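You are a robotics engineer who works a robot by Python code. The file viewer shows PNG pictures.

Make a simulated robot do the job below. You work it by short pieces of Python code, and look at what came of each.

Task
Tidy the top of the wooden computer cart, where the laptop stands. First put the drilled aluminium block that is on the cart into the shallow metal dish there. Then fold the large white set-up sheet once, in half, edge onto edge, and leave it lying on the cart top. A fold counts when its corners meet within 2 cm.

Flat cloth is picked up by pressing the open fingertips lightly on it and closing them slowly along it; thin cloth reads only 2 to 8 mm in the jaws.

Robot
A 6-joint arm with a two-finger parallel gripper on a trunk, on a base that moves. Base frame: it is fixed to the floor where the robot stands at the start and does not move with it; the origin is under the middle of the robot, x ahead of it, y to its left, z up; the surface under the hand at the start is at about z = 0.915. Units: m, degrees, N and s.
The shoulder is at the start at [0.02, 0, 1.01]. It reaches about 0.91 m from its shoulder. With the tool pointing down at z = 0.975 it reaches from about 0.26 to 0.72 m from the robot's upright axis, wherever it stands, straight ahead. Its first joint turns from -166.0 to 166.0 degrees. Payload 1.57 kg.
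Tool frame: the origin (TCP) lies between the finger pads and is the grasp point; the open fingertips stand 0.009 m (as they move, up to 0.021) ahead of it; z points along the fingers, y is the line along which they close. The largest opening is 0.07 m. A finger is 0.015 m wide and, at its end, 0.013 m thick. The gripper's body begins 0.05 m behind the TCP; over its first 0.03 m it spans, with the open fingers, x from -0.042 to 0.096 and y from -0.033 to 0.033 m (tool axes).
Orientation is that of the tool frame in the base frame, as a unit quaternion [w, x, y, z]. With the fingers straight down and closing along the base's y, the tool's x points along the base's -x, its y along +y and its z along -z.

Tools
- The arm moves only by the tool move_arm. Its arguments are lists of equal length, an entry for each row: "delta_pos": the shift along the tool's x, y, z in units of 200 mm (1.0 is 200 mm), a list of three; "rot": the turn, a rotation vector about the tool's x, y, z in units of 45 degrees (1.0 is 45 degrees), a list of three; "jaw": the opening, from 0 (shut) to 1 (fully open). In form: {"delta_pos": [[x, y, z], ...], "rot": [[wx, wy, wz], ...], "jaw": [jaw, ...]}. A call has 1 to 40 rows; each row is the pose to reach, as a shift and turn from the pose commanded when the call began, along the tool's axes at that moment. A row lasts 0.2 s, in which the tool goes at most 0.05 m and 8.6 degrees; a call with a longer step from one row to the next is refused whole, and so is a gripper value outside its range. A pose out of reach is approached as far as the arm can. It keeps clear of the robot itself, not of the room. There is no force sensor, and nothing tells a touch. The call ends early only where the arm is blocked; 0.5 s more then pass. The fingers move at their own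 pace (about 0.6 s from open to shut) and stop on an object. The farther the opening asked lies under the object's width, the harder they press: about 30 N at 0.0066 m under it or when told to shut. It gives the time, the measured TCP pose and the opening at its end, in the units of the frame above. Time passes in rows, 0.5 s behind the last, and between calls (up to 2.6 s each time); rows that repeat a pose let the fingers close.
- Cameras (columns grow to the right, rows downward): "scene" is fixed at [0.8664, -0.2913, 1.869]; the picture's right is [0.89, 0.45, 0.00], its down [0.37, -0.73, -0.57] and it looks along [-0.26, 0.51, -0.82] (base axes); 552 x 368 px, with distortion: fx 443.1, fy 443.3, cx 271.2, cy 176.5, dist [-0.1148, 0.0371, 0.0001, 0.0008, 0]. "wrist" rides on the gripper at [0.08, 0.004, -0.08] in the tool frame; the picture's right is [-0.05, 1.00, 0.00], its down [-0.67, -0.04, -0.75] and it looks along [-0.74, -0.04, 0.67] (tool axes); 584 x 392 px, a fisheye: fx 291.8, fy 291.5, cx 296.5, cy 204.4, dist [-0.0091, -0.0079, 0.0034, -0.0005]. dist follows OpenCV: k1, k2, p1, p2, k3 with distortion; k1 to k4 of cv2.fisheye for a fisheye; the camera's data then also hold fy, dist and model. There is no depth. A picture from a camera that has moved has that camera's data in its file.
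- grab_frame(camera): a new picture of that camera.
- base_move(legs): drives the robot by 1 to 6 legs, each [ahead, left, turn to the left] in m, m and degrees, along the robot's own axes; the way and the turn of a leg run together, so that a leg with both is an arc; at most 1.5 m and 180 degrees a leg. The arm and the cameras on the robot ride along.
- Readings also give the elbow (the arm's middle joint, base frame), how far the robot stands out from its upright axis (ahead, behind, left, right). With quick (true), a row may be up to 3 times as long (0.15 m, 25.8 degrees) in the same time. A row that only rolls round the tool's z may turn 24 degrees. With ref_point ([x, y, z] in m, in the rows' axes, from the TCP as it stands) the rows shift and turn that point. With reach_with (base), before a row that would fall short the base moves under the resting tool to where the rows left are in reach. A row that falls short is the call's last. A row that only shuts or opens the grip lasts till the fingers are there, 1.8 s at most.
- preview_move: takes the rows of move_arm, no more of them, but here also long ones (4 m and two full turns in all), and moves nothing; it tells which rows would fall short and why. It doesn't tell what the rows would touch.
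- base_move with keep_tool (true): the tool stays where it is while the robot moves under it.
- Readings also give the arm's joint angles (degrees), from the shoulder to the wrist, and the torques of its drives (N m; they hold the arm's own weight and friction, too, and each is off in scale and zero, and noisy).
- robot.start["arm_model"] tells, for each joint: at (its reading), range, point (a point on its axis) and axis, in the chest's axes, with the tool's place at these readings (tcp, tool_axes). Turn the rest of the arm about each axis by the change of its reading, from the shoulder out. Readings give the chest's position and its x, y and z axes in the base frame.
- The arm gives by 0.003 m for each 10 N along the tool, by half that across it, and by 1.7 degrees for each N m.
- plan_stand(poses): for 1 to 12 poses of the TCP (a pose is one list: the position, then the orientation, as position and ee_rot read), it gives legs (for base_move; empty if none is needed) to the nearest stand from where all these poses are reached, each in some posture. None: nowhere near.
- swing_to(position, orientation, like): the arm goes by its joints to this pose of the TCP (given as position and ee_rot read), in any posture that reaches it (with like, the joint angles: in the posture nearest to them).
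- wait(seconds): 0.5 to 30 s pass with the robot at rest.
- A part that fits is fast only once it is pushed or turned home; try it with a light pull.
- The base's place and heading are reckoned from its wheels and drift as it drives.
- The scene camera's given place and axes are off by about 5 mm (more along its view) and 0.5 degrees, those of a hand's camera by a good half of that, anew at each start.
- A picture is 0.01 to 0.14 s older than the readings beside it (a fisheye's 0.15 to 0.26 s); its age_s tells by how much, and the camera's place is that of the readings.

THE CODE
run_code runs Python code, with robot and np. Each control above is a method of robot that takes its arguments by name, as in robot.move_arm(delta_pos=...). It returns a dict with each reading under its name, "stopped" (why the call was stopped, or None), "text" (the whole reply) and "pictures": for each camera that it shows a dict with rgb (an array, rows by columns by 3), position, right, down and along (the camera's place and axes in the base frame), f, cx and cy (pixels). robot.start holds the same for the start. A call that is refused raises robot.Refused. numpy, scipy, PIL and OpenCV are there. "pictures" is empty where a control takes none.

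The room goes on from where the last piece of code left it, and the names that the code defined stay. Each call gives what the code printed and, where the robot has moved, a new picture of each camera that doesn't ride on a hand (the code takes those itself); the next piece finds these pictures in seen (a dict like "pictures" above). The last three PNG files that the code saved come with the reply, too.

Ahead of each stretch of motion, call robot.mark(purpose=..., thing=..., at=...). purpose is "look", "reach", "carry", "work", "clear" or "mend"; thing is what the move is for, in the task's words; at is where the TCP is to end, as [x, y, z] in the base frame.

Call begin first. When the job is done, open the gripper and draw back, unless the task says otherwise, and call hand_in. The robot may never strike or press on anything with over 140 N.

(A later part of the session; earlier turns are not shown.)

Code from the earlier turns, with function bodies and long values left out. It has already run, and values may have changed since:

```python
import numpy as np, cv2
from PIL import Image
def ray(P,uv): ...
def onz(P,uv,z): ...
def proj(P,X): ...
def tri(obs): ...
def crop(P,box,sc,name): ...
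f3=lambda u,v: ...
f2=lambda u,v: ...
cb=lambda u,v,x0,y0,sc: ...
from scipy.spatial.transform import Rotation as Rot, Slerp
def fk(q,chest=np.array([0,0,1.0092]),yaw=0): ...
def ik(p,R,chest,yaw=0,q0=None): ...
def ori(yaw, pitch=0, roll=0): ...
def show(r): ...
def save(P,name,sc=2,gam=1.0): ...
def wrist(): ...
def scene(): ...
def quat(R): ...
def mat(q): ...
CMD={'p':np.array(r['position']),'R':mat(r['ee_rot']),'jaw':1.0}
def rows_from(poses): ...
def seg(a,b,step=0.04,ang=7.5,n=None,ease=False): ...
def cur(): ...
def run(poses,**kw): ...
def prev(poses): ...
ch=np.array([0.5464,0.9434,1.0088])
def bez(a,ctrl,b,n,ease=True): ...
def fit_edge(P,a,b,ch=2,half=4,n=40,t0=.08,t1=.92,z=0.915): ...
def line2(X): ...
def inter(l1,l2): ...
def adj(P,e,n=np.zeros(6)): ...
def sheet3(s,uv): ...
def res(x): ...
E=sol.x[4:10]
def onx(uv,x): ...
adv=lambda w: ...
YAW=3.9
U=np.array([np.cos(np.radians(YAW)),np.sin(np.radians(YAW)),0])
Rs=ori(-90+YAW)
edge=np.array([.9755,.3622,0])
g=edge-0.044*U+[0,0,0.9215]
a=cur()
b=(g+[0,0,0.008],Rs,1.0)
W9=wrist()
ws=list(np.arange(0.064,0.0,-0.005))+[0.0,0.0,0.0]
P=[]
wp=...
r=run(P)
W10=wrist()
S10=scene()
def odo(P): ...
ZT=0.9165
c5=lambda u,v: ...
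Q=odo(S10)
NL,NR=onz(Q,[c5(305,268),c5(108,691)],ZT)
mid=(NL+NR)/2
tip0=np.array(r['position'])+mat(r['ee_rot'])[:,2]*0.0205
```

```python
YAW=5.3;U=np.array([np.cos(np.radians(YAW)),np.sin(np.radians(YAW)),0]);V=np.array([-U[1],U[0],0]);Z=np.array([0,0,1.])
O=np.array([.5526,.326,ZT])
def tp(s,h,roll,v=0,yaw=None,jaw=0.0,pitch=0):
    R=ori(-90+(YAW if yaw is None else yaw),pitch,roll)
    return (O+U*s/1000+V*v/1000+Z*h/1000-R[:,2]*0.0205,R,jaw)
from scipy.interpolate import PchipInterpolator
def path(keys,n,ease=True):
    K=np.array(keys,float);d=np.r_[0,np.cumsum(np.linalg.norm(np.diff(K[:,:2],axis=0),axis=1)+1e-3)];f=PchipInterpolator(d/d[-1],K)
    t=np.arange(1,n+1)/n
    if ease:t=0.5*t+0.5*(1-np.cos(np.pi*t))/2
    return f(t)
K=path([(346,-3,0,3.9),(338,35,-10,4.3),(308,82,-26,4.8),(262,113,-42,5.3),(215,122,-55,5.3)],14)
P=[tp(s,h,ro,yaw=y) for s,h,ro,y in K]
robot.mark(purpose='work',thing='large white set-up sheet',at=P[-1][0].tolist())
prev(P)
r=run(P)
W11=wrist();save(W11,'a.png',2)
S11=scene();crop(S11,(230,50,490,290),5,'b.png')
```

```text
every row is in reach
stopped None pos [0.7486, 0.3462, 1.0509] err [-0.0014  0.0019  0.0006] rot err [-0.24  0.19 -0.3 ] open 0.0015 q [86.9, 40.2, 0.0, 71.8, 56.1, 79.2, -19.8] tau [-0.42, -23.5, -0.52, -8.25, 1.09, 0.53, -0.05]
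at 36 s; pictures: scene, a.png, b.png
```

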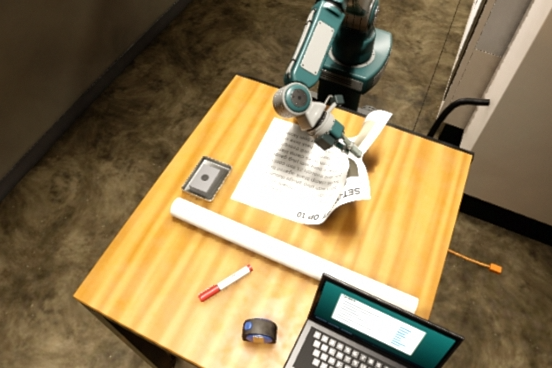

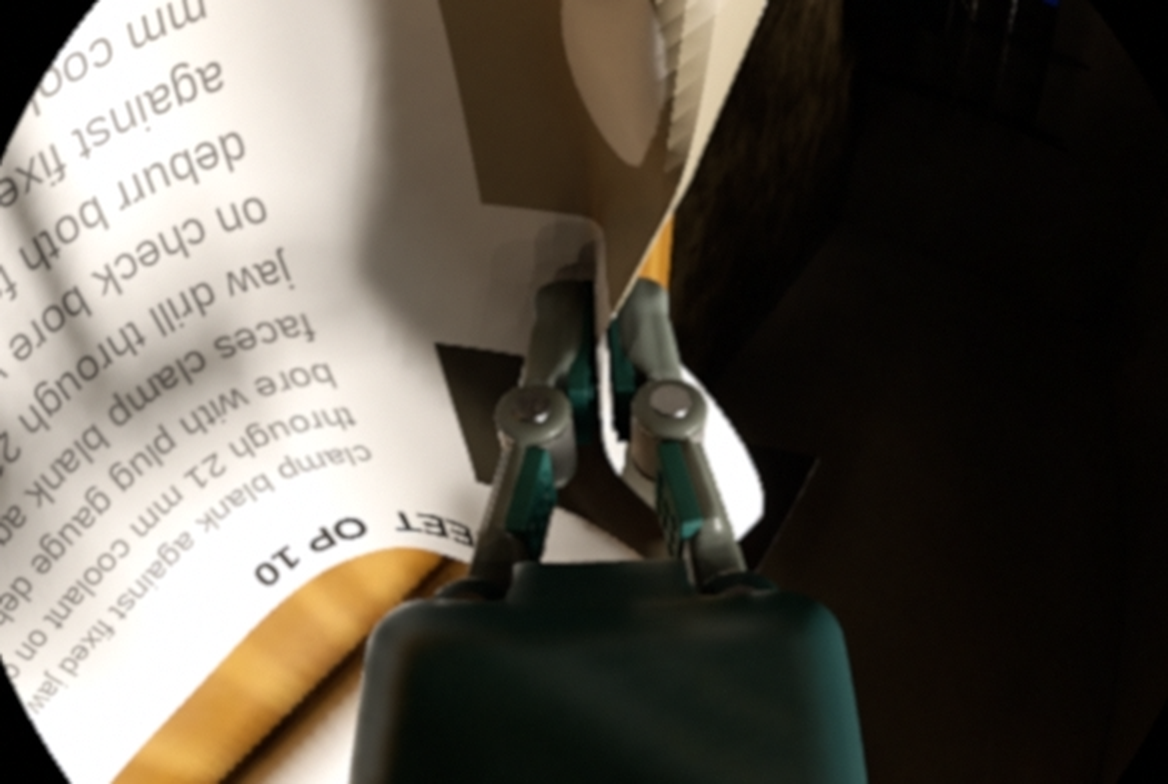

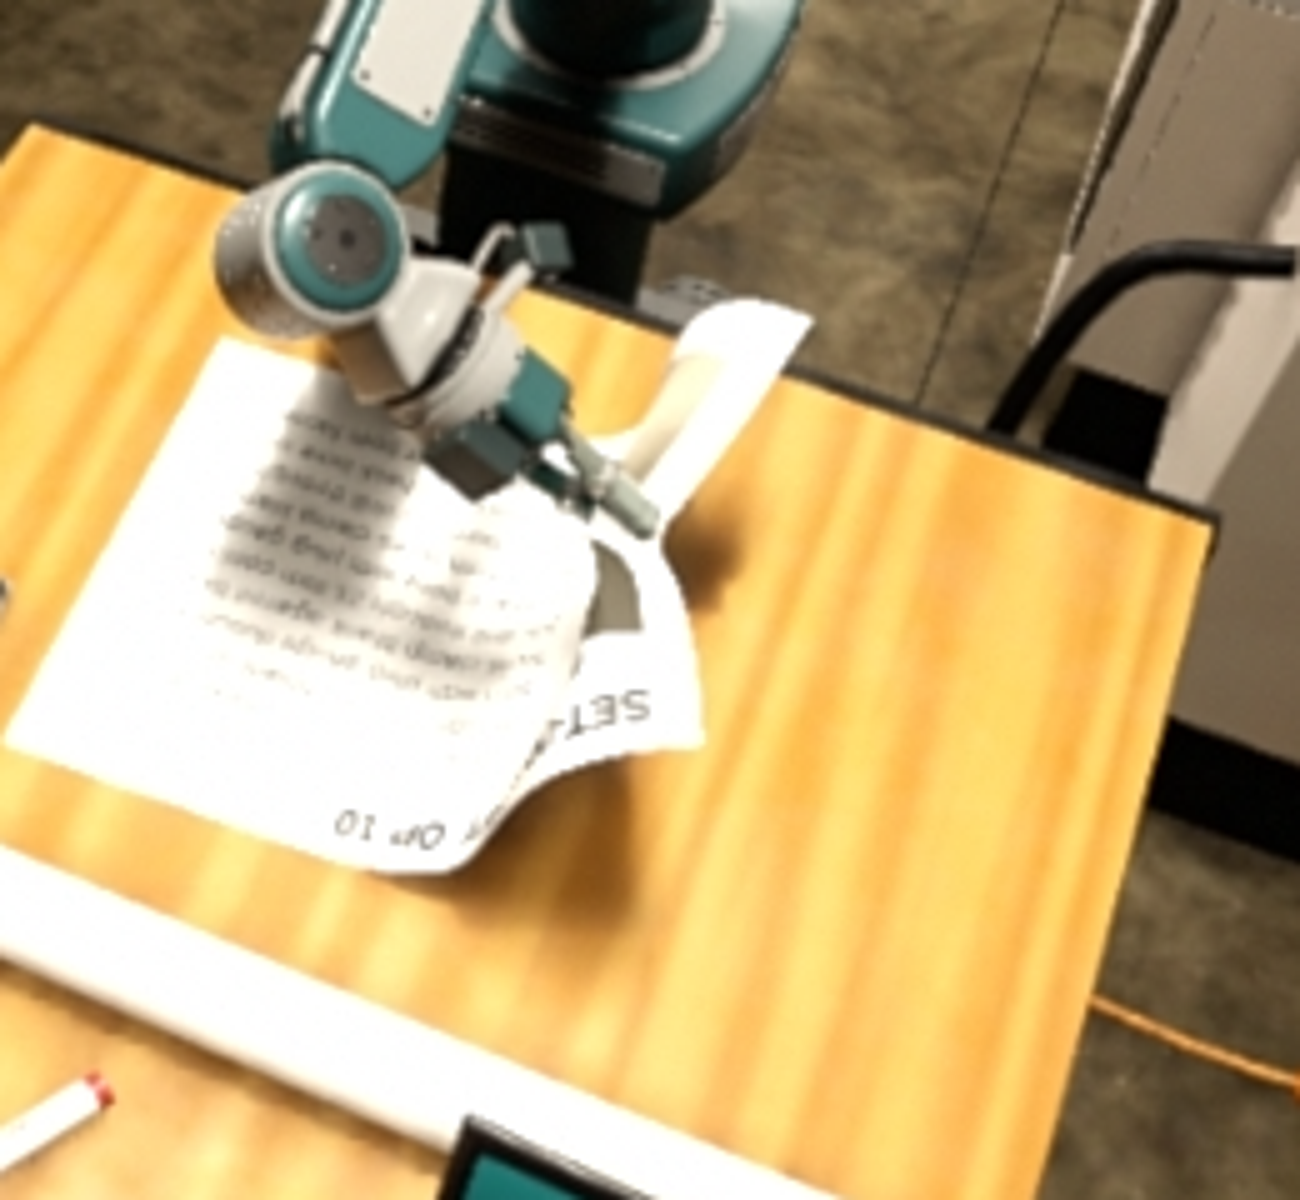

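```python
c6=lambda u,v:cb(u,v,230,50,5)
Q=odo(S11)
NL,NR=onz(Q,[c6(222,337),c6(4,742)],ZT);print(NL,NR,np.linalg.norm(NL-NR),np.degrees(np.arctan2(NR[0]-NL[0],NL[1]-NR[1])),(NL+NR)/2)
print('dish',onz(Q,[f3(694,496),f3(630,605)],0.935))
print(tri([(Q,c6(703,746)),(adj(W11,E),f2(762,520))]))
for z in (0.98,1.0,1.02,1.04,1.06,1.08): print(z,onz(Q,[c6(703,746),c6(813,319)],z).ravel())
print(onz(Q,[c6(370,868),c6(450,870)],ZT))
crop(W11,(220,60,420,310),6,'a.png');crop(S11,(300,95,410,235),9,'b.png')
im=W11['rgb'].astype(float)/255
Image.fromarray((im**0.5*255).astype(np.uint8)).resize((1752,1176),Image.LANCZOS).save('c.png')
```

```text
[0.485  0.4761 0.9165] [0.5062 0.1786 0.9165] 0.29821757513565883 4.07219761988697 [0.4956 0.3273 0.9165]
dish [[0.4649 0.259  0.935 ]
 [0.4715 0.1378 0.935 ]]
(array([0.8328, 0.2228, 1.0788]), [0.0001, 0.0001])
0.98 [0.8293 0.2897 0.98   0.7953 0.58   0.98  ]
1.0 [0.83   0.2762 1.     0.7968 0.56   1.    ]
1.02 [0.8307 0.2627 1.02   0.7983 0.54   1.02  ]
1.04 [0.8315 0.2492 1.04   0.7997 0.5199 1.04  ]
1.06 [0.8322 0.2357 1.06   0.8012 0.4999 1.06  ]
1.08 [0.8329 0.2222 1.08   0.8027 0.4799 1.08  ]
[[0.7025 0.1938 0.9165]
 [0.7382 0.2099 0.9165]]
at 36 s; pictures: a.png, b.png, c.png
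```

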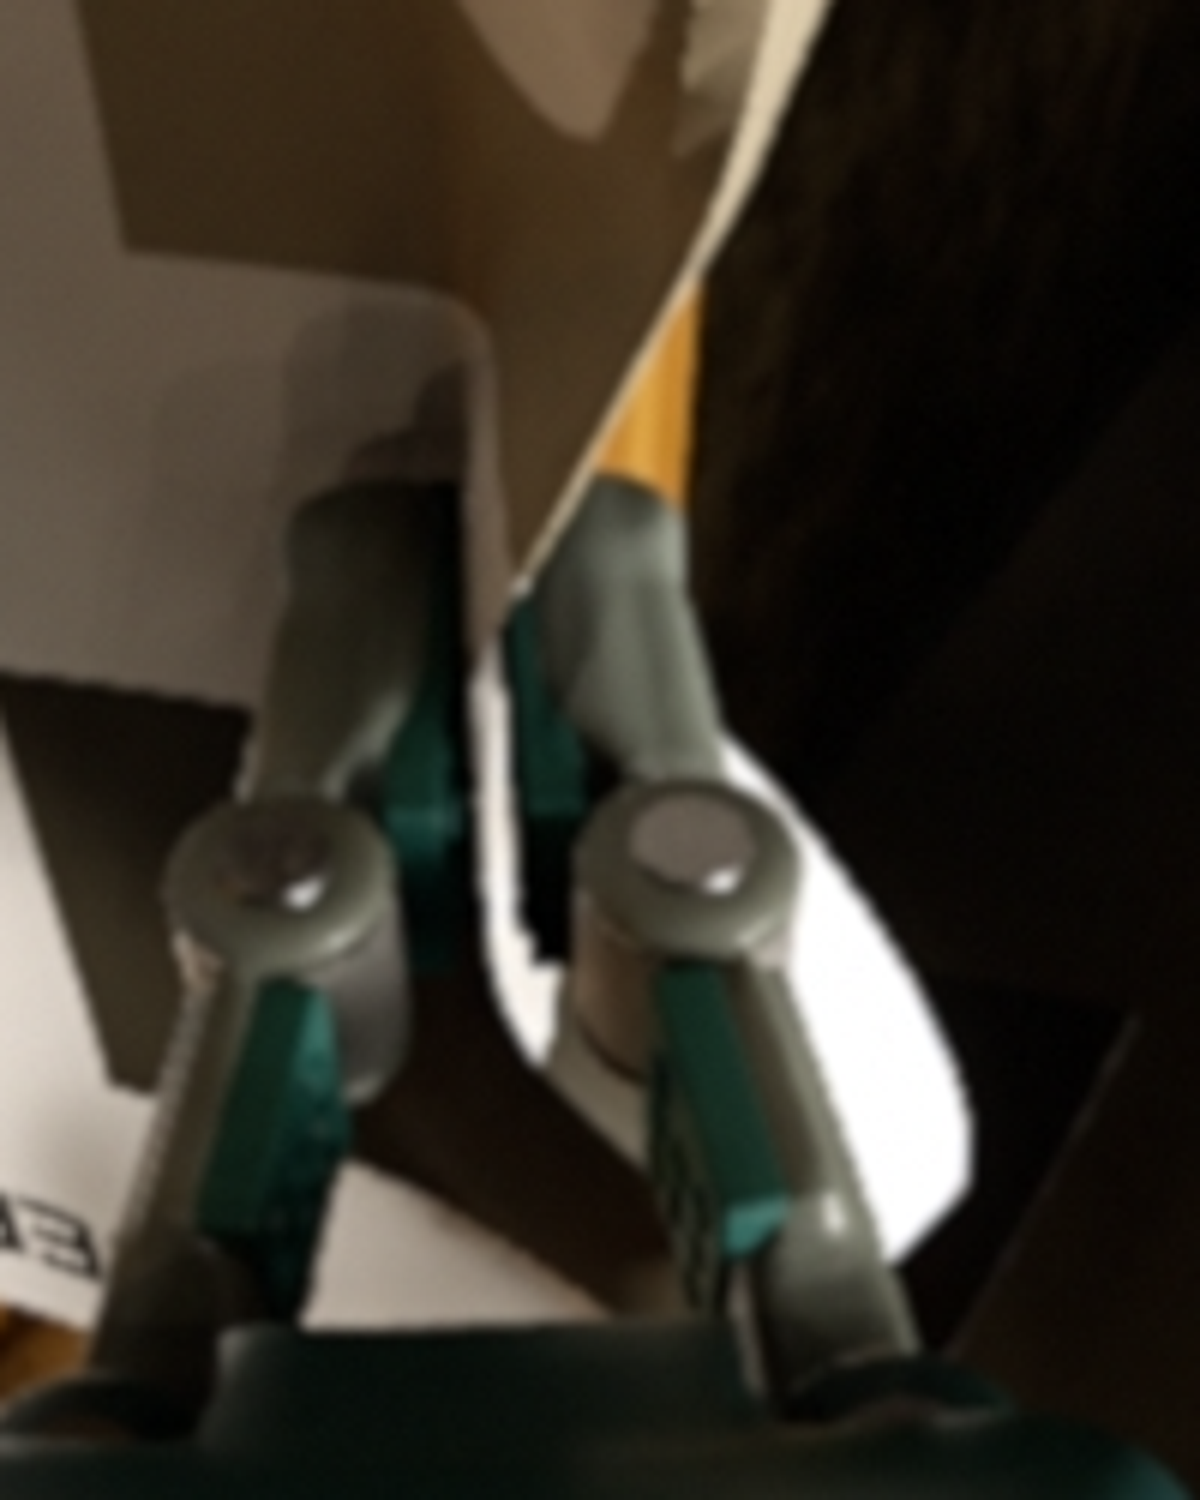

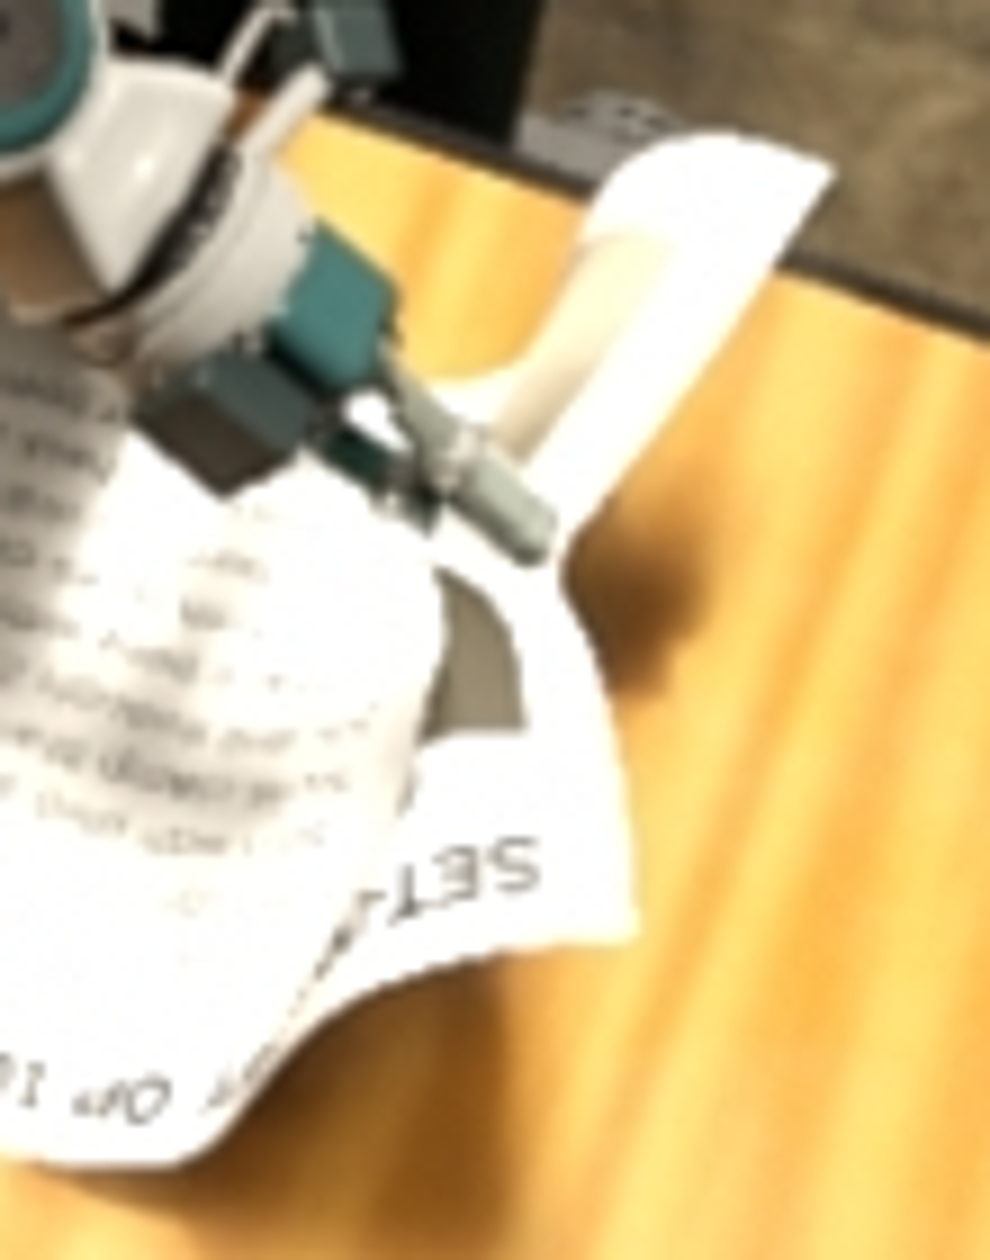

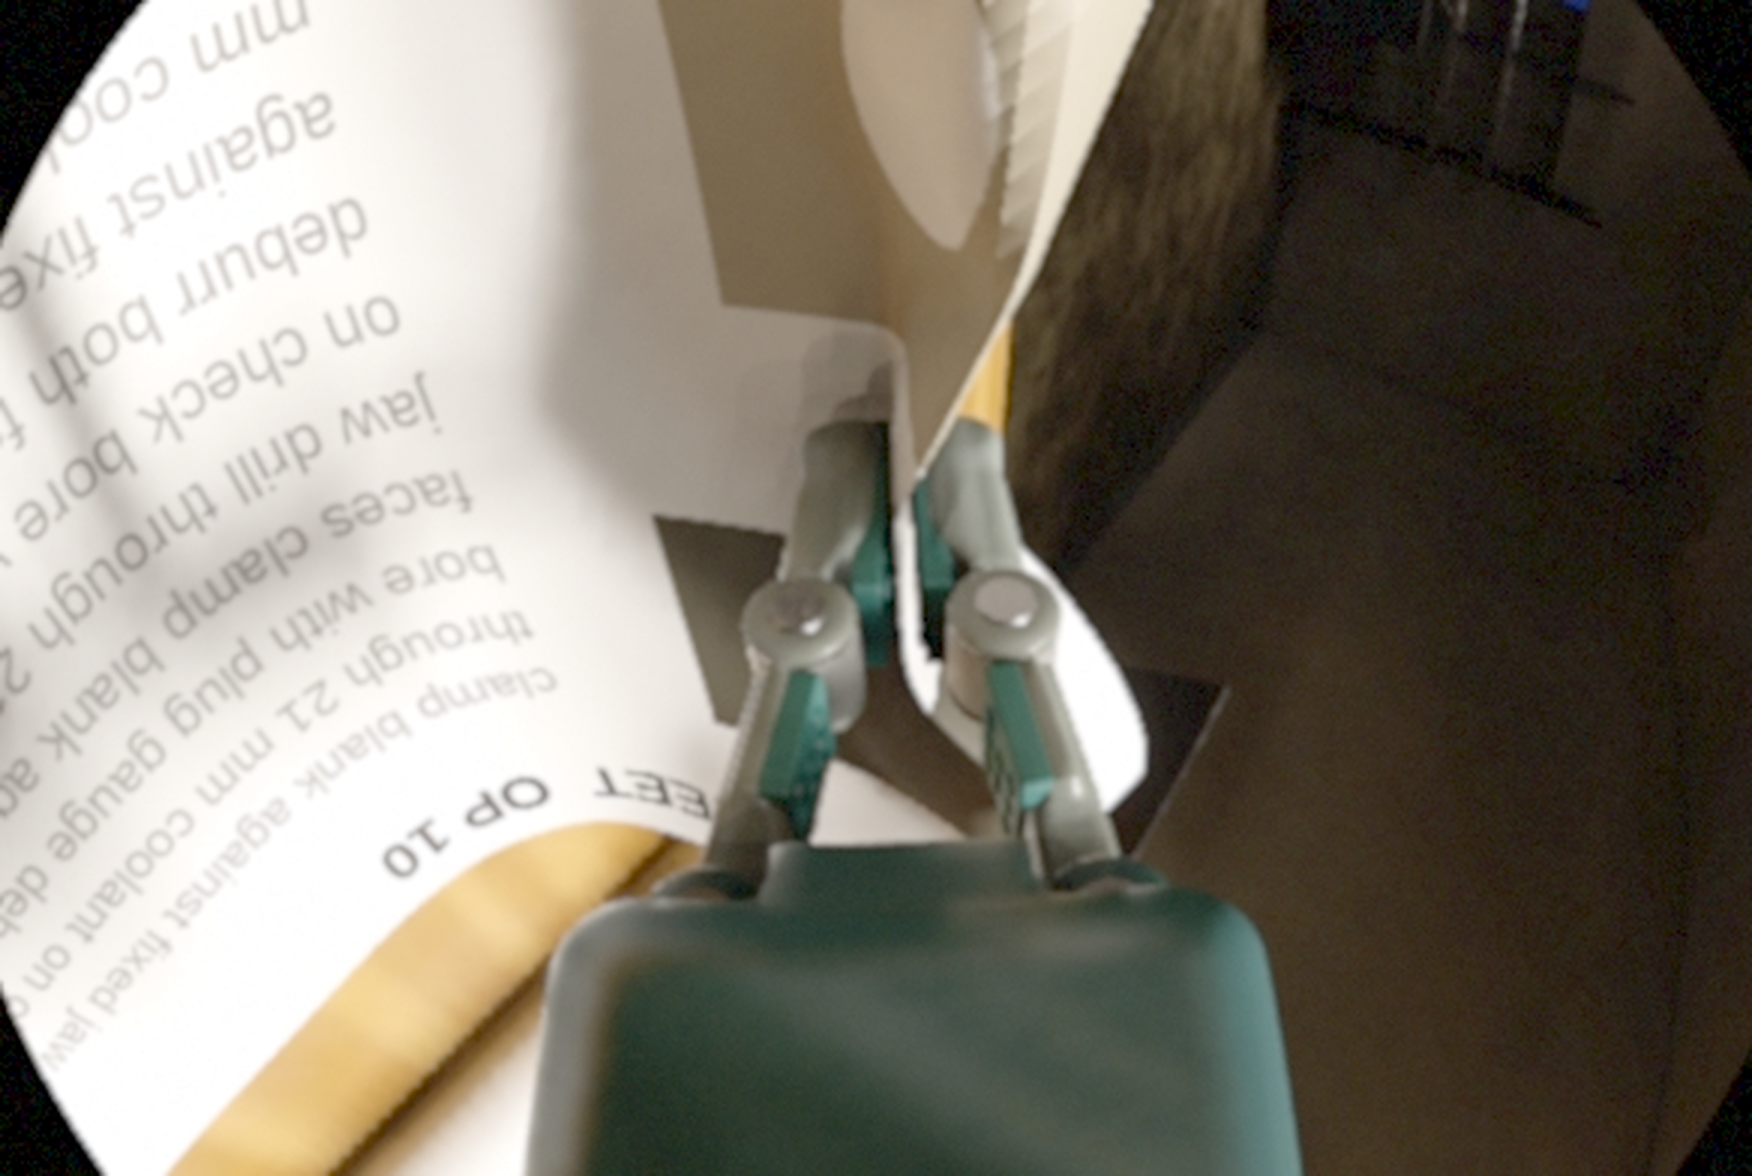

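```python
from scipy.interpolate import splprep, splev
c9=lambda u,v:cb(u,v,300,95,9)
se=[c6(4,742),c6(200,810),c6(340,860),c9(60,1163),c9(170,1165),c9(215,1145),c9(270,1085),c9(330,1020),c9(400,980),c9(480,955),c9(560,944),c9(638,942)]
we=[f3(165,1176),f3(260,1070),f3(360,975),f3(440,900),f3(510,850),f3(580,823),f3(650,825),f3(710,842)]
def dense(p,n=300):
    p=np.array(p);d=np.r_[0,np.cumsum(np.linalg.norm(np.diff(p,axis=0),axis=1))];return PchipInterpolator(d,p)(np.linspace(0,d[-1],n))
Wq=adj(W11,E);SE=dense(se);D=ray(Q,SE)
for u in dense(we,14):
    d=ray(Wq,u)[0];n=np.cross(d,Q['position']-Wq['position']);n/=np.linalg.norm(n);v=D@n
    ii=np.where(v[:-1]*v[1:]<0)[0]
    print([ (tri([(Q,SE[i]),(Wq,u)])[0].round(3).tolist()) for i in ii])
print('--- on planes')
for u in se:
    d=ray(Q,u)[0];o=[]
    for y0 in (0.0,0.015):
        # plane through near right corner along U
        t=((NR+V*y0-Q['position'])@V)/(d@V);X=Q['position']+t*d;o.append([round(float((X-NR)@U*1000)),round(float((X[2]-ZT)*1000))])
    print(o)
```

```text
[[0.534, 0.181, 0.915]]
[[0.558, 0.183, 0.915]]
[[0.579, 0.185, 0.915]]
[[0.6, 0.186, 0.915]]
[[0.62, 0.187, 0.916]]
[[0.639, 0.188, 0.917]]
[[0.658, 0.188, 0.917]]
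[[0.676, 0.189, 0.918]]
[[0.694, 0.19, 0.92]]
[[0.712, 0.191, 0.924]]
[[0.728, 0.194, 0.932]]
[[0.741, 0.193, 0.944]]
[[0.75, 0.195, 0.96]]
[[0.756, 0.196, 0.977]]
--- on planes
[[0, 0], [-9, -27]]
[[107, -3], [101, -31]]
[[181, -7], [177, -35]]
[[203, -4], [200, -32]]
[[233, 14], [230, -13]]
[[243, 32], [242, 5]]
[[254, 70], [253, 45]]
[[265, 109], [264, 85]]
[[279, 136], [278, 113]]
[[296, 157], [296, 134]]
[[313, 171], [313, 149]]
[[330, 182], [330, 160]]
at 36 s; pictures: none, as the robot has not moved
```

```python
from scipy.optimize import minimize
N=57;Ls_=342.;ds_=Ls_/N
def strip(Lg,tipx,tipz,ang,kc,th0=None,extra=78):
    # units mm, weight per length 1; B=Lg^3; clamp spring kc (in B/mm) toward angle ang
    B=Lg**3;kp=3.0
    def f(th):
        s,c=np.sin(th),np.cos(th);z=np.cumsum(s)*ds_;d=np.diff(th)
        pen=np.minimum(z,0);E_=B/2*np.sum(d*d)/ds_+ds_*z.sum()+kp*ds_/2*np.sum(pen**2)*10+B*kc/2*(th[-1]-ang)**2
        g=np.zeros(N);g[1:]+=B*d/ds_;g[:-1]-=B*d/ds_;g[-1]+=B*kc*(th[-1]-ang)
        fz=ds_+kp*ds_*pen*10;g+=np.cumsum(fz[::-1])[::-1]*c*ds_
        return E_/1e3,g/1e3
    cons={'type':'eq','fun':lambda th:np.array([np.cos(th).sum()*ds_-tipx,np.sin(th).sum()*ds_-tipz])/10,'jac':lambda th:np.array([-np.sin(th),np.cos(th)])*ds_/10}
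    if th0 is None: th0=np.clip((np.arange(N)*ds_-170)/100,0,1)*1.4
    s=minimize(f,th0,jac=True,constraints=cons,method='SLSQP',options=dict(maxiter=500,ftol=1e-9));th=s.x
    g=f(th)[1]*1e3;J=np.array([-np.sin(th),np.cos(th)])*ds_;lam=np.linalg.lstsq(J.T,g,rcond=None)[0]
    X=np.c_[np.r_[0,np.cumsum(np.cos(th))*ds_],np.r_[0,np.cumsum(np.sin(th))*ds_]]
    return th,X,-lam[0],Ls_-lam[1]
for Lg in (35,45,55,70):
  for kc,ang in ((0,55),(0.03,55),(0.03,80)):
    th,X,H,Nn=strip(Lg,268,120,np.radians(ang),kc)
    xs=[round(np.interp(z,X[15:,1],X[15:,0])) for z in (3.5,7.5,15.5,27.5,43.5,60.5)]
    print(Lg,kc,ang,'H',round(H),'N',round(Nn),'ratio',round(H/Nn,2),xs,round(np.degrees(th[-1])))
print('obs',[round((x-.506)*1000) for x in (.694,.712,.728,.741,.75,.756)])
```

```text
35 0 55 H -25 N 196 ratio -0.13 [199, 210, 222, 234, 244, 252] 78
35 0.03 55 H -21 N 199 ratio -0.1 [200, 210, 223, 234, 244, 251] 72
35 0.03 80 H -26 N 196 ratio -0.13 [199, 210, 222, 234, 245, 252] 79
45 0 55 H -15 N 205 ratio -0.07 [197, 208, 222, 234, 245, 253] 80
45 0.03 55 H -5 N 212 ratio -0.02 [199, 210, 222, 234, 245, 252] 71
45 0.03 80 H -15 N 204 ratio -0.07 [197, 208, 222, 234, 245, 253] 80
55 0 55 H 0 N 217 ratio -0.0 [195, 206, 221, 234, 246, 254] 81
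55 0.03 55 H 20 N 232 ratio 0.09 [198, 209, 222, 235, 245, 252] 71
55 0.03 80 H 0 N 218 ratio 0.0 [195, 206, 221, 235, 246, 254] 81
70 0 55 H 33 N 247 ratio 0.13 [192, 205, 220, 235, 247, 255] 82
70 0.03 55 H 79 N 279 ratio 0.28 [197, 208, 222, 235, 245, 252] 71
70 0.03 80 H 37 N 250 ratio 0.15 [193, 205, 220, 235, 247, 255] 81
obs [188, 206, 222, 235, 244, 250]
at 36 s; pictures: none, as the robot has not moved
```

```python
import time
t0=time.time()
for Lg in (45,58,72):
  print('Lg',Lg)
  for name,angf,kc in (('free',lambda x:0,0),('clamp<=90',lambda x:90,0.02)):
    print(' ',name)
    for h in (60,90,120,150,180):
        th=None;row=[]
        for x in (260,230,200,170,140,110,80):
            if np.hypot(x-150,h)>190 : row.append('   -  ');continue
            th,X,H,Nn=strip(Lg,x,h,np.radians(angf(x)),kc,th)
            row.append('%5.2f/%3d'%(H/Nn,np.degrees(th[-1])))
        print('   h',h,row)
print(time.time()-t0)
```

```text
Lg 45
  free
   h 60 [' 0.14/141', ' 0.10/160', ' 0.09/171', ' 0.09/175', ' 0.09/176', ' 0.09/173', ' 0.09/169']
   h 90 [' 0.13/108', ' 0.14/129', ' 0.13/142', ' 0.13/150', ' 0.13/153', ' 0.13/154', ' 0.12/151']
   h 120 ['-0.00/ 85', ' 0.11/105', ' 0.14/119', ' 0.15/128', ' 0.16/133', ' 0.16/136', ' 0.15/136']
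   h 150 ['-0.40/ 72', '-0.00/ 88', ' 0.11/101', ' 0.15/111', ' 0.17/117', ' 0.18/121', ' 0.18/123']
   h 180 ['   -  ', '   -  ', '-0.00/ 89', ' 0.11/ 98', ' 0.17/105', ' 0.19/110', '   -  ']
  clamp<=90
   h 60 [' 0.17/131', ' 0.12/145', ' 0.10/150', ' 0.08/151', ' 0.08/149', ' 0.07/146', ' 0.06/140']
   h 90 [' 0.15/103', ' 0.16/119', ' 0.15/128', ' 0.13/132', ' 0.12/134', ' 0.12/132', ' 0.11/130']
   h 120 ['-0.01/ 86', ' 0.12/101', ' 0.15/110', ' 0.16/117', ' 0.16/120', ' 0.15/121', ' 0.15/120']
   h 150 ['-0.44/ 76', '-0.00/ 88', ' 0.12/ 98', ' 0.16/105', ' 0.18/109', ' 0.18/111', ' 0.18/112']
   h 180 ['   -  ', '   -  ', '-0.00/ 89', ' 0.12/ 96', ' 0.17/101', ' 0.19/104', '   -  ']
Lg 58
  free
   h 60 [' 0.18/143', ' 0.10/164', ' 0.07/177', ' 0.07/184', ' 0.07/187', ' 0.08/188', ' 0.09/187']
   h 90 [' 0.20/110', ' 0.18/133', ' 0.15/148', ' 0.14/158', ' 0.14/164', ' 0.14/167', ' 0.14/168']
   h 120 [' 0.09/ 87', ' 0.17/109', ' 0.18/125', ' 0.18/136', ' 0.18/144', ' 0.18/149', ' 0.18/151']
   h 150 ['-0.29/ 72', ' 0.07/ 91', ' 0.16/106', ' 0.19/118', ' 0.21/126', ' 0.21/132', ' 0.21/136']
   h 180 ['   -  ', '   -  ', ' 0.07/ 92', ' 0.17/103', ' 0.21/112', ' 0.23/118', '   -  ']
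  clamp<=90
   h 60 [' 0.23/132', ' 0.15/147', ' 0.10/154', ' 0.08/156', ' 0.06/156', ' 0.06/154', ' 0.05/151']
   h 90 [' 0.24/105', ' 0.22/122', ' 0.18/132', ' 0.15/137', ' 0.14/140', ' 0.12/140', ' 0.11/139']
   h 120 [' 0.08/ 88', ' 0.20/103', ' 0.21/114', ' 0.20/121', ' 0.19/125', ' 0.18/128', ' 0.17/128']
   h 150 ['-0.37/ 77', ' 0.07/ 91', ' 0.18/101', ' 0.21/108', ' 0.22/113', ' 0.21/117', ' 0.21/118']
   h 180 ['   -  ', '   -  ', ' 0.07/ 91', ' 0.18/ 98', ' 0.22/104', ' 0.24/108', '   -  ']
Lg 72
  free
   h 60 [' 0.22/143', ' 0.10/166', ' 0.05/180', ' 0.04/188', ' 0.04/194', ' 0.05/196', ' 0.06/197']
   h 90 [' 0.29/111', ' 0.22/135', ' 0.17/152', ' 0.14/163', ' 0.12/171', ' 0.12/176', ' 0.13/178']
   h 120 [' 0.20/ 89', ' 0.24/111', ' 0.22/129', ' 0.20/141', ' 0.19/150', ' 0.18/157', ' 0.18/161']
   h 150 ['-0.13/ 73', ' 0.16/ 93', ' 0.22/110', ' 0.23/123', ' 0.23/133', ' 0.23/140', ' 0.23/145']
   h 180 ['   -  ', '   -  ', ' 0.15/ 95', ' 0.23/107', ' 0.25/117', ' 0.27/125', '   -  ']
  clamp<=90
   h 60 [' 0.29/133', ' 0.17/148', ' 0.10/155', ' 0.07/158', ' 0.04/159', ' 0.03/158', ' 0.03/156']
   h 90 [' 0.35/106', ' 0.28/123', ' 0.22/133', ' 0.17/140', ' 0.14/143', ' 0.12/144', ' 0.11/144']
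   h 120 [' 0.20/ 89', ' 0.29/105', ' 0.27/116', ' 0.24/124', ' 0.21/129', ' 0.19/131', ' 0.17/133']
   h 150 ['-0.26/ 79', ' 0.18/ 92', ' 0.26/103', ' 0.27/111', ' 0.26/117', ' 0.24/120', ' 0.23/123']
   h 180 ['   -  ', '   -  ', ' 0.17/ 93', ' 0.26/101', ' 0.28/107', ' 0.28/111', '   -  ']
10.597902774810791
at 36 s; pictures: none, as the robot has not moved
```

```python
YAW=4.6;U=np.array([np.cos(np.radians(YAW)),np.sin(np.radians(YAW)),0]);V=np.array([-U[1],U[0],0])
O=np.array([.4956,.3273,ZT])
def st(pose):
    tip=pose[0]+pose[1][:,2]*0.0205-O;return tip@U*1000,tip[2]*1000,tip@V*1000
s0,h0,v0=st(cur());print(s0,h0,v0)
K=path([(s0,h0,-55,5.3,v0),(s0-8,h0-3,-72,5,v0),(s0-22,h0-10,-88,4.6,v0/2),(s0-42,h0-20,-97,4.6,0)],10,ease=False)
P=[tp(s,h,ro,v=v,yaw=y) for s,h,ro,y,v in K]
print(ik(P[-1][0],P[-1][1],ch,q0=r['joint angles']))
robot.mark(purpose='work',thing='large white set-up sheet',at=P[-1][0].tolist())
prev(P)
r=run(P)
W12=wrist();save(W12,'a.png',2)
S12=scene();crop(S12,(170,50,430,290),5,'b.png')
```

```text
271.69609194737575 122.0 -3.2404960491598804
(array([ 94.7,  54.2,   0. ,  75.3,  89.5, 101.6, -39. ]), 0.0)
every row is in reach
Traceback (most recent call last):
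  File "code27", line 12, in <module>
    r=run(P)
  File "code9", line 22, in run
    r=robot.move_arm(**rows_from(poses),**kw)
Refused: row 1 steps farther than a row can; nothing moved
at 36 s; pictures: scene
```

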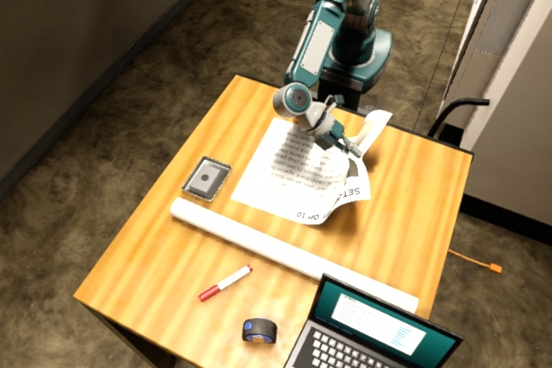

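```python
def pathu(keys,n):
    K=np.array(keys,float);f=PchipInterpolator(np.linspace(0,1,len(K)),K);return f(np.arange(1,n+1)/n)
K=pathu([(s0,h0,-55,5.3,v0),(s0-6,h0-2,-70,5,v0),(s0-20,h0-9,-85,4.6,v0/2),(s0-42,h0-20,-97,4.6,0)],10)
P=[tp(s,h,ro,v=v,yaw=y) for s,h,ro,y,v in K]
r=run(P)
W12=wrist();save(W12,'a.png',2)
S12=scene();crop(S12,(170,50,430,290),5,'b.png')
```

```text
stopped None pos [0.7031, 0.3458, 1.0156] err [-0.0012  0.0017 -0.0004] rot err [-0.15  0.11 -0.36] open 0.0015 q [94.2, 53.3, 0.0, 76.8, 89.5, 101.3, -39.8] tau [-0.1, -25.12, -0.47, -7.33, 0.95, 1.07, 0.01]
at 39 s; pictures: scene, a.png, b.png
```

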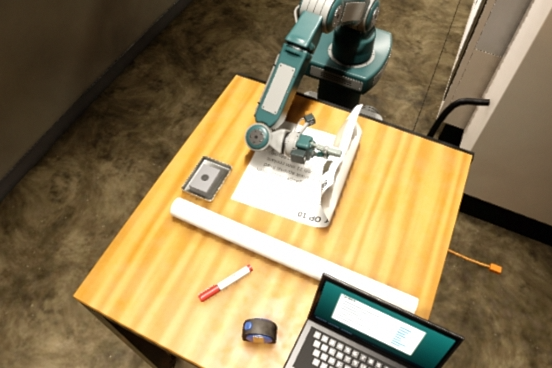

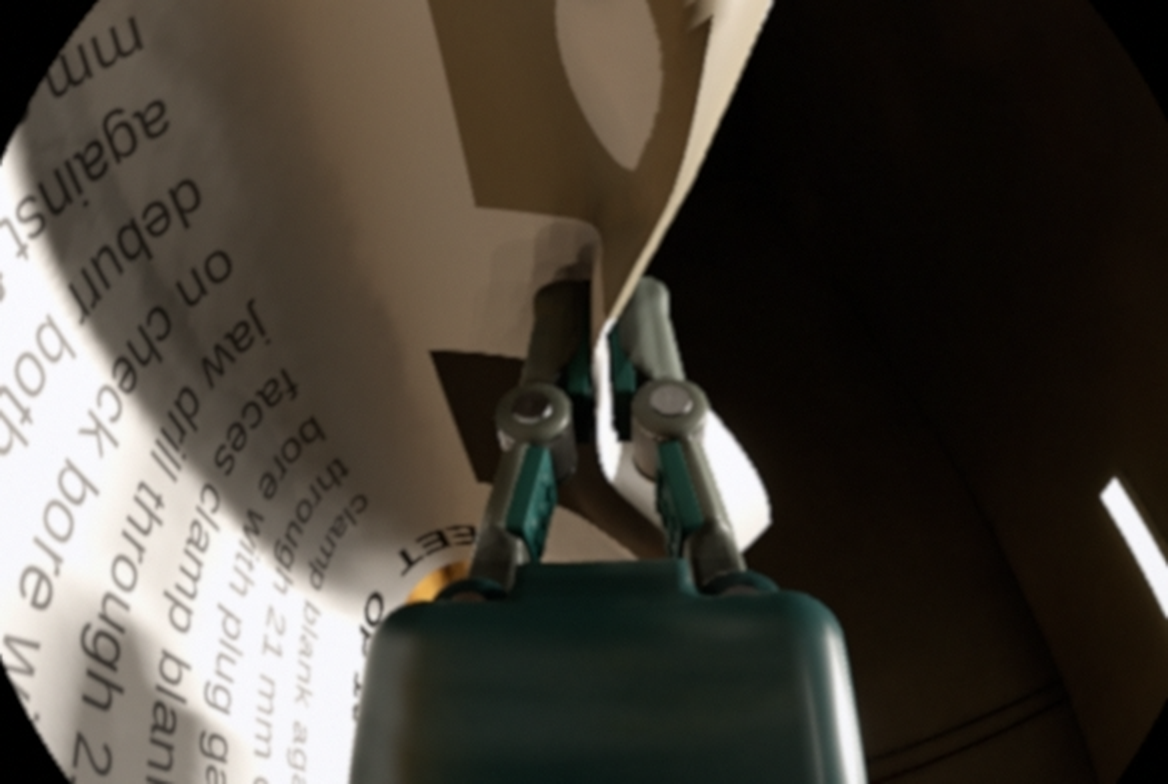

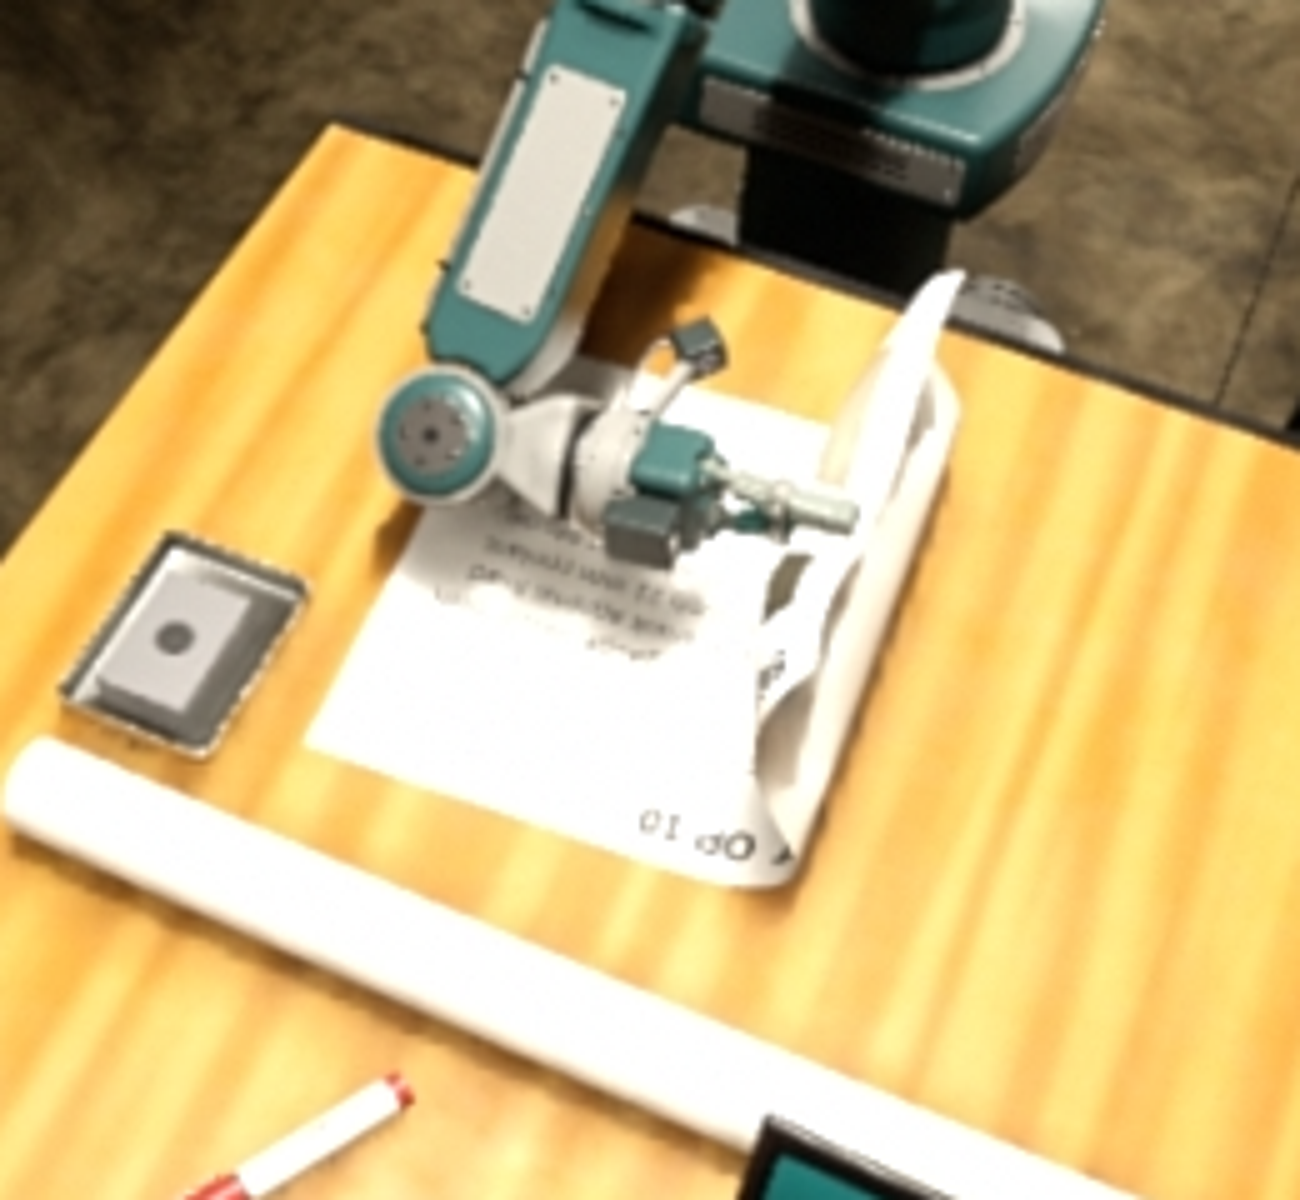

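```python
s0,h0,v0=st(cur());print(s0,h0,v0)
K=pathu([(s0,h0,-97,v0),(195,88,-95,0),(155,77,-92,0),(120,72,-90,0)],10)
P=[tp(s,h,ro,v=v) for s,h,ro,v in K]
print(ik(P[-1][0],P[-1][1],ch,q0=r['joint angles']), ik(*tp(70,65,-90)[:2],ch,q0=r['joint angles']), ik(*tp(-20,90,-80)[:2],ch,q0=r['joint angles']))
robot.mark(purpose='work',thing='large white set-up sheet',at=P[-1][0].tolist())
prev(P)
r=run(P)
W13=wrist();save(W13,'a.png',2)
S13=scene();crop(S13,(170,50,430,290),5,'b.png')
```

```text
229.6960919473757 101.99999999999999 2.841326104421655e-14
(array([104.5,  58.8,   0. ,  66.5,  78.6, 105.5, -36.9]), 0.0) (array([108.6,  62.7,   0. ,  59.7,  77. , 109.4, -34.7]), 0.0) (array([115.1,  66.9,   0. ,  40.9,  69.7, 114.3, -24.9]), 0.0)
every row is in reach
stopped None pos [0.5929, 0.3359, 0.9871] err [-0.0019  0.0006 -0.0014] rot err [-0.11 -0.12  0.1 ] open 0.0015 q [104.1, 58.5, 0.0, 67.1, 78.5, 105.6, -37.5] tau [-0.04, -25.89, -0.5, -7.08, 1.05, 1.1, -0.09]
at 41 s; pictures: scene, a.png, b.png
```

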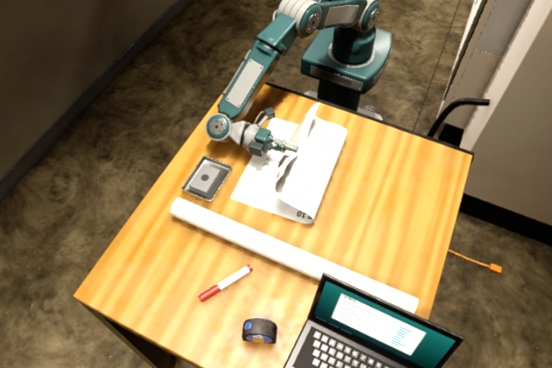

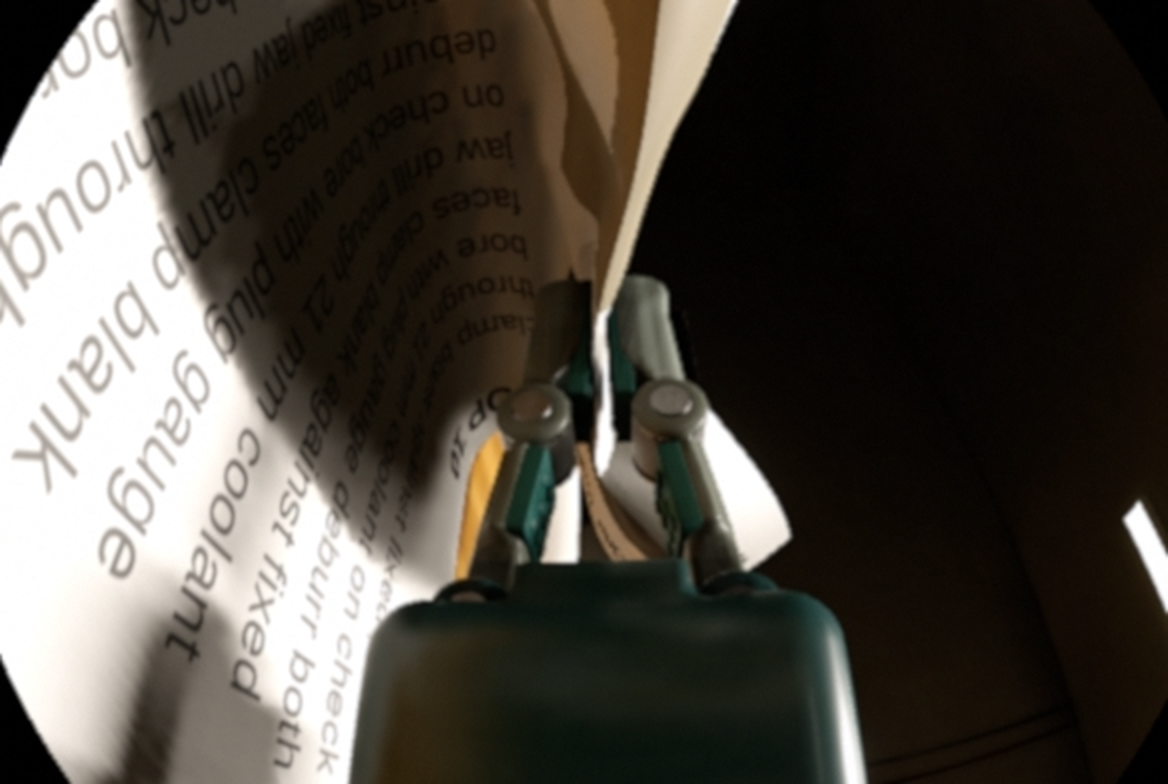

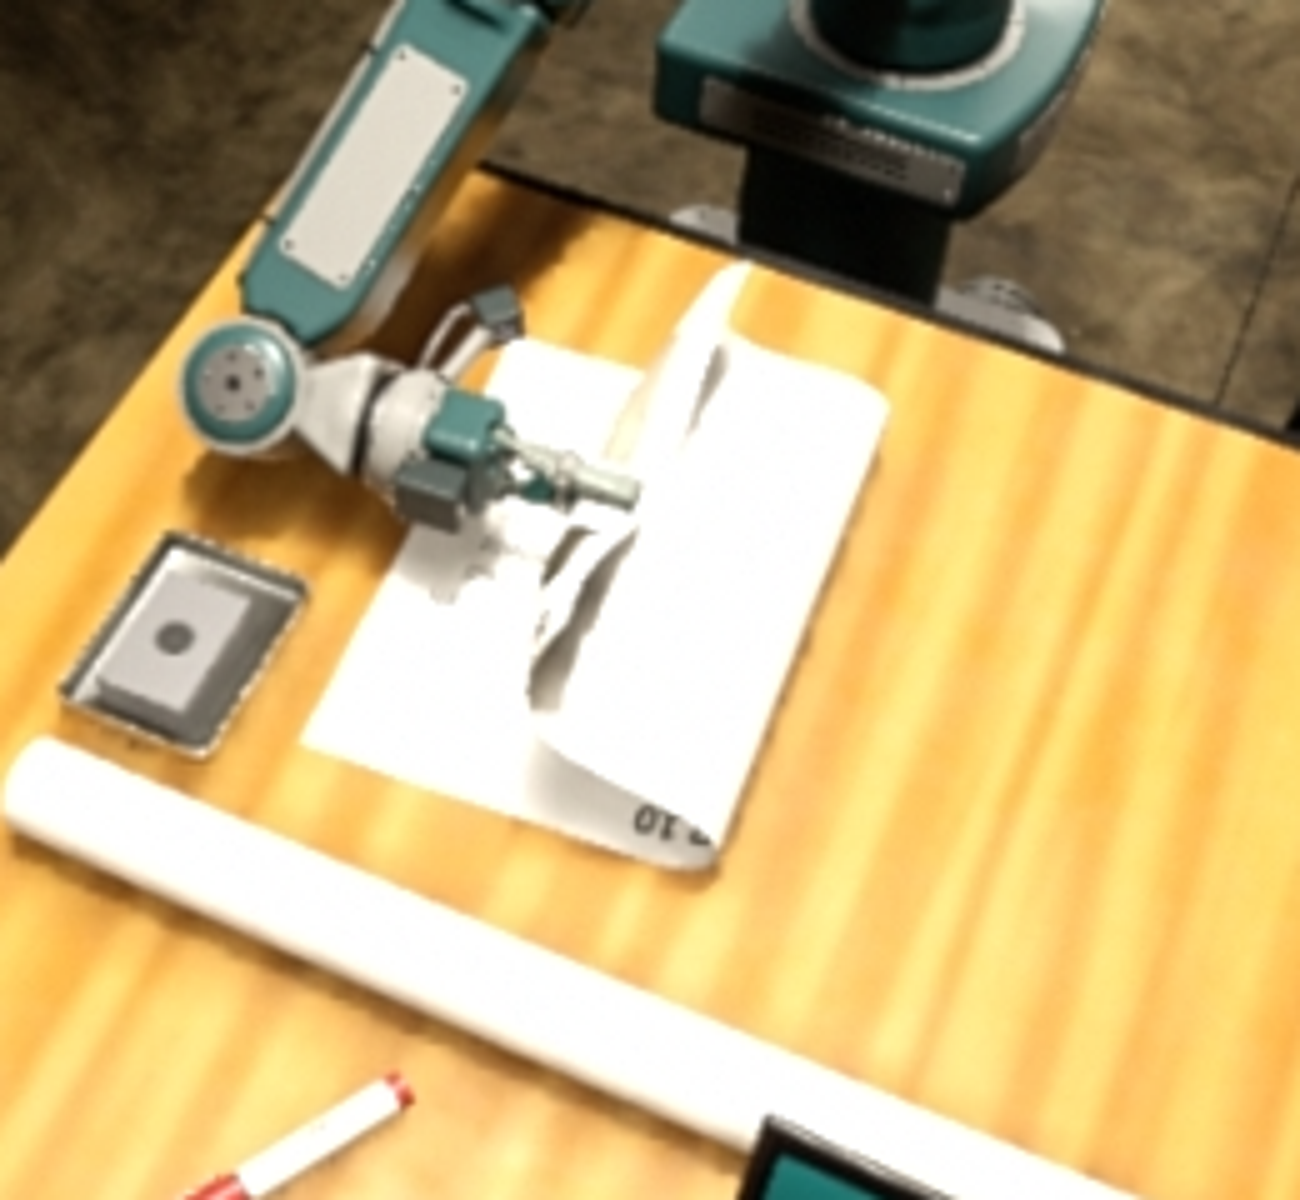

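```python
c7=lambda u,v:cb(u,v,170,50,5)
Q=odo(S13)
NL,NR=onz(Q,[c7(507,337),c7(300,741)],ZT);print(NL,NR,np.linalg.norm(NL-NR),np.degrees(np.arctan2(NR[0]-NL[0],NL[1]-NR[1])),(NL+NR)/2)
crop(S13,(260,160,330,235),14,'a.png');crop(S13,(290,95,360,165),14,'b.png')
im=W13['rgb'].astype(float)/255
Image.fromarray((im**0.55*255).astype(np.uint8)).resize((1752,1176),Image.LANCZOS).save('c.png')
```

```text
[0.4772 0.4722 0.9165] [0.5041 0.1782 0.9165] 0.2952413648303877 5.221701921210762 [0.4906 0.3252 0.9165]
at 41 s; pictures: a.png, b.png, c.png
```

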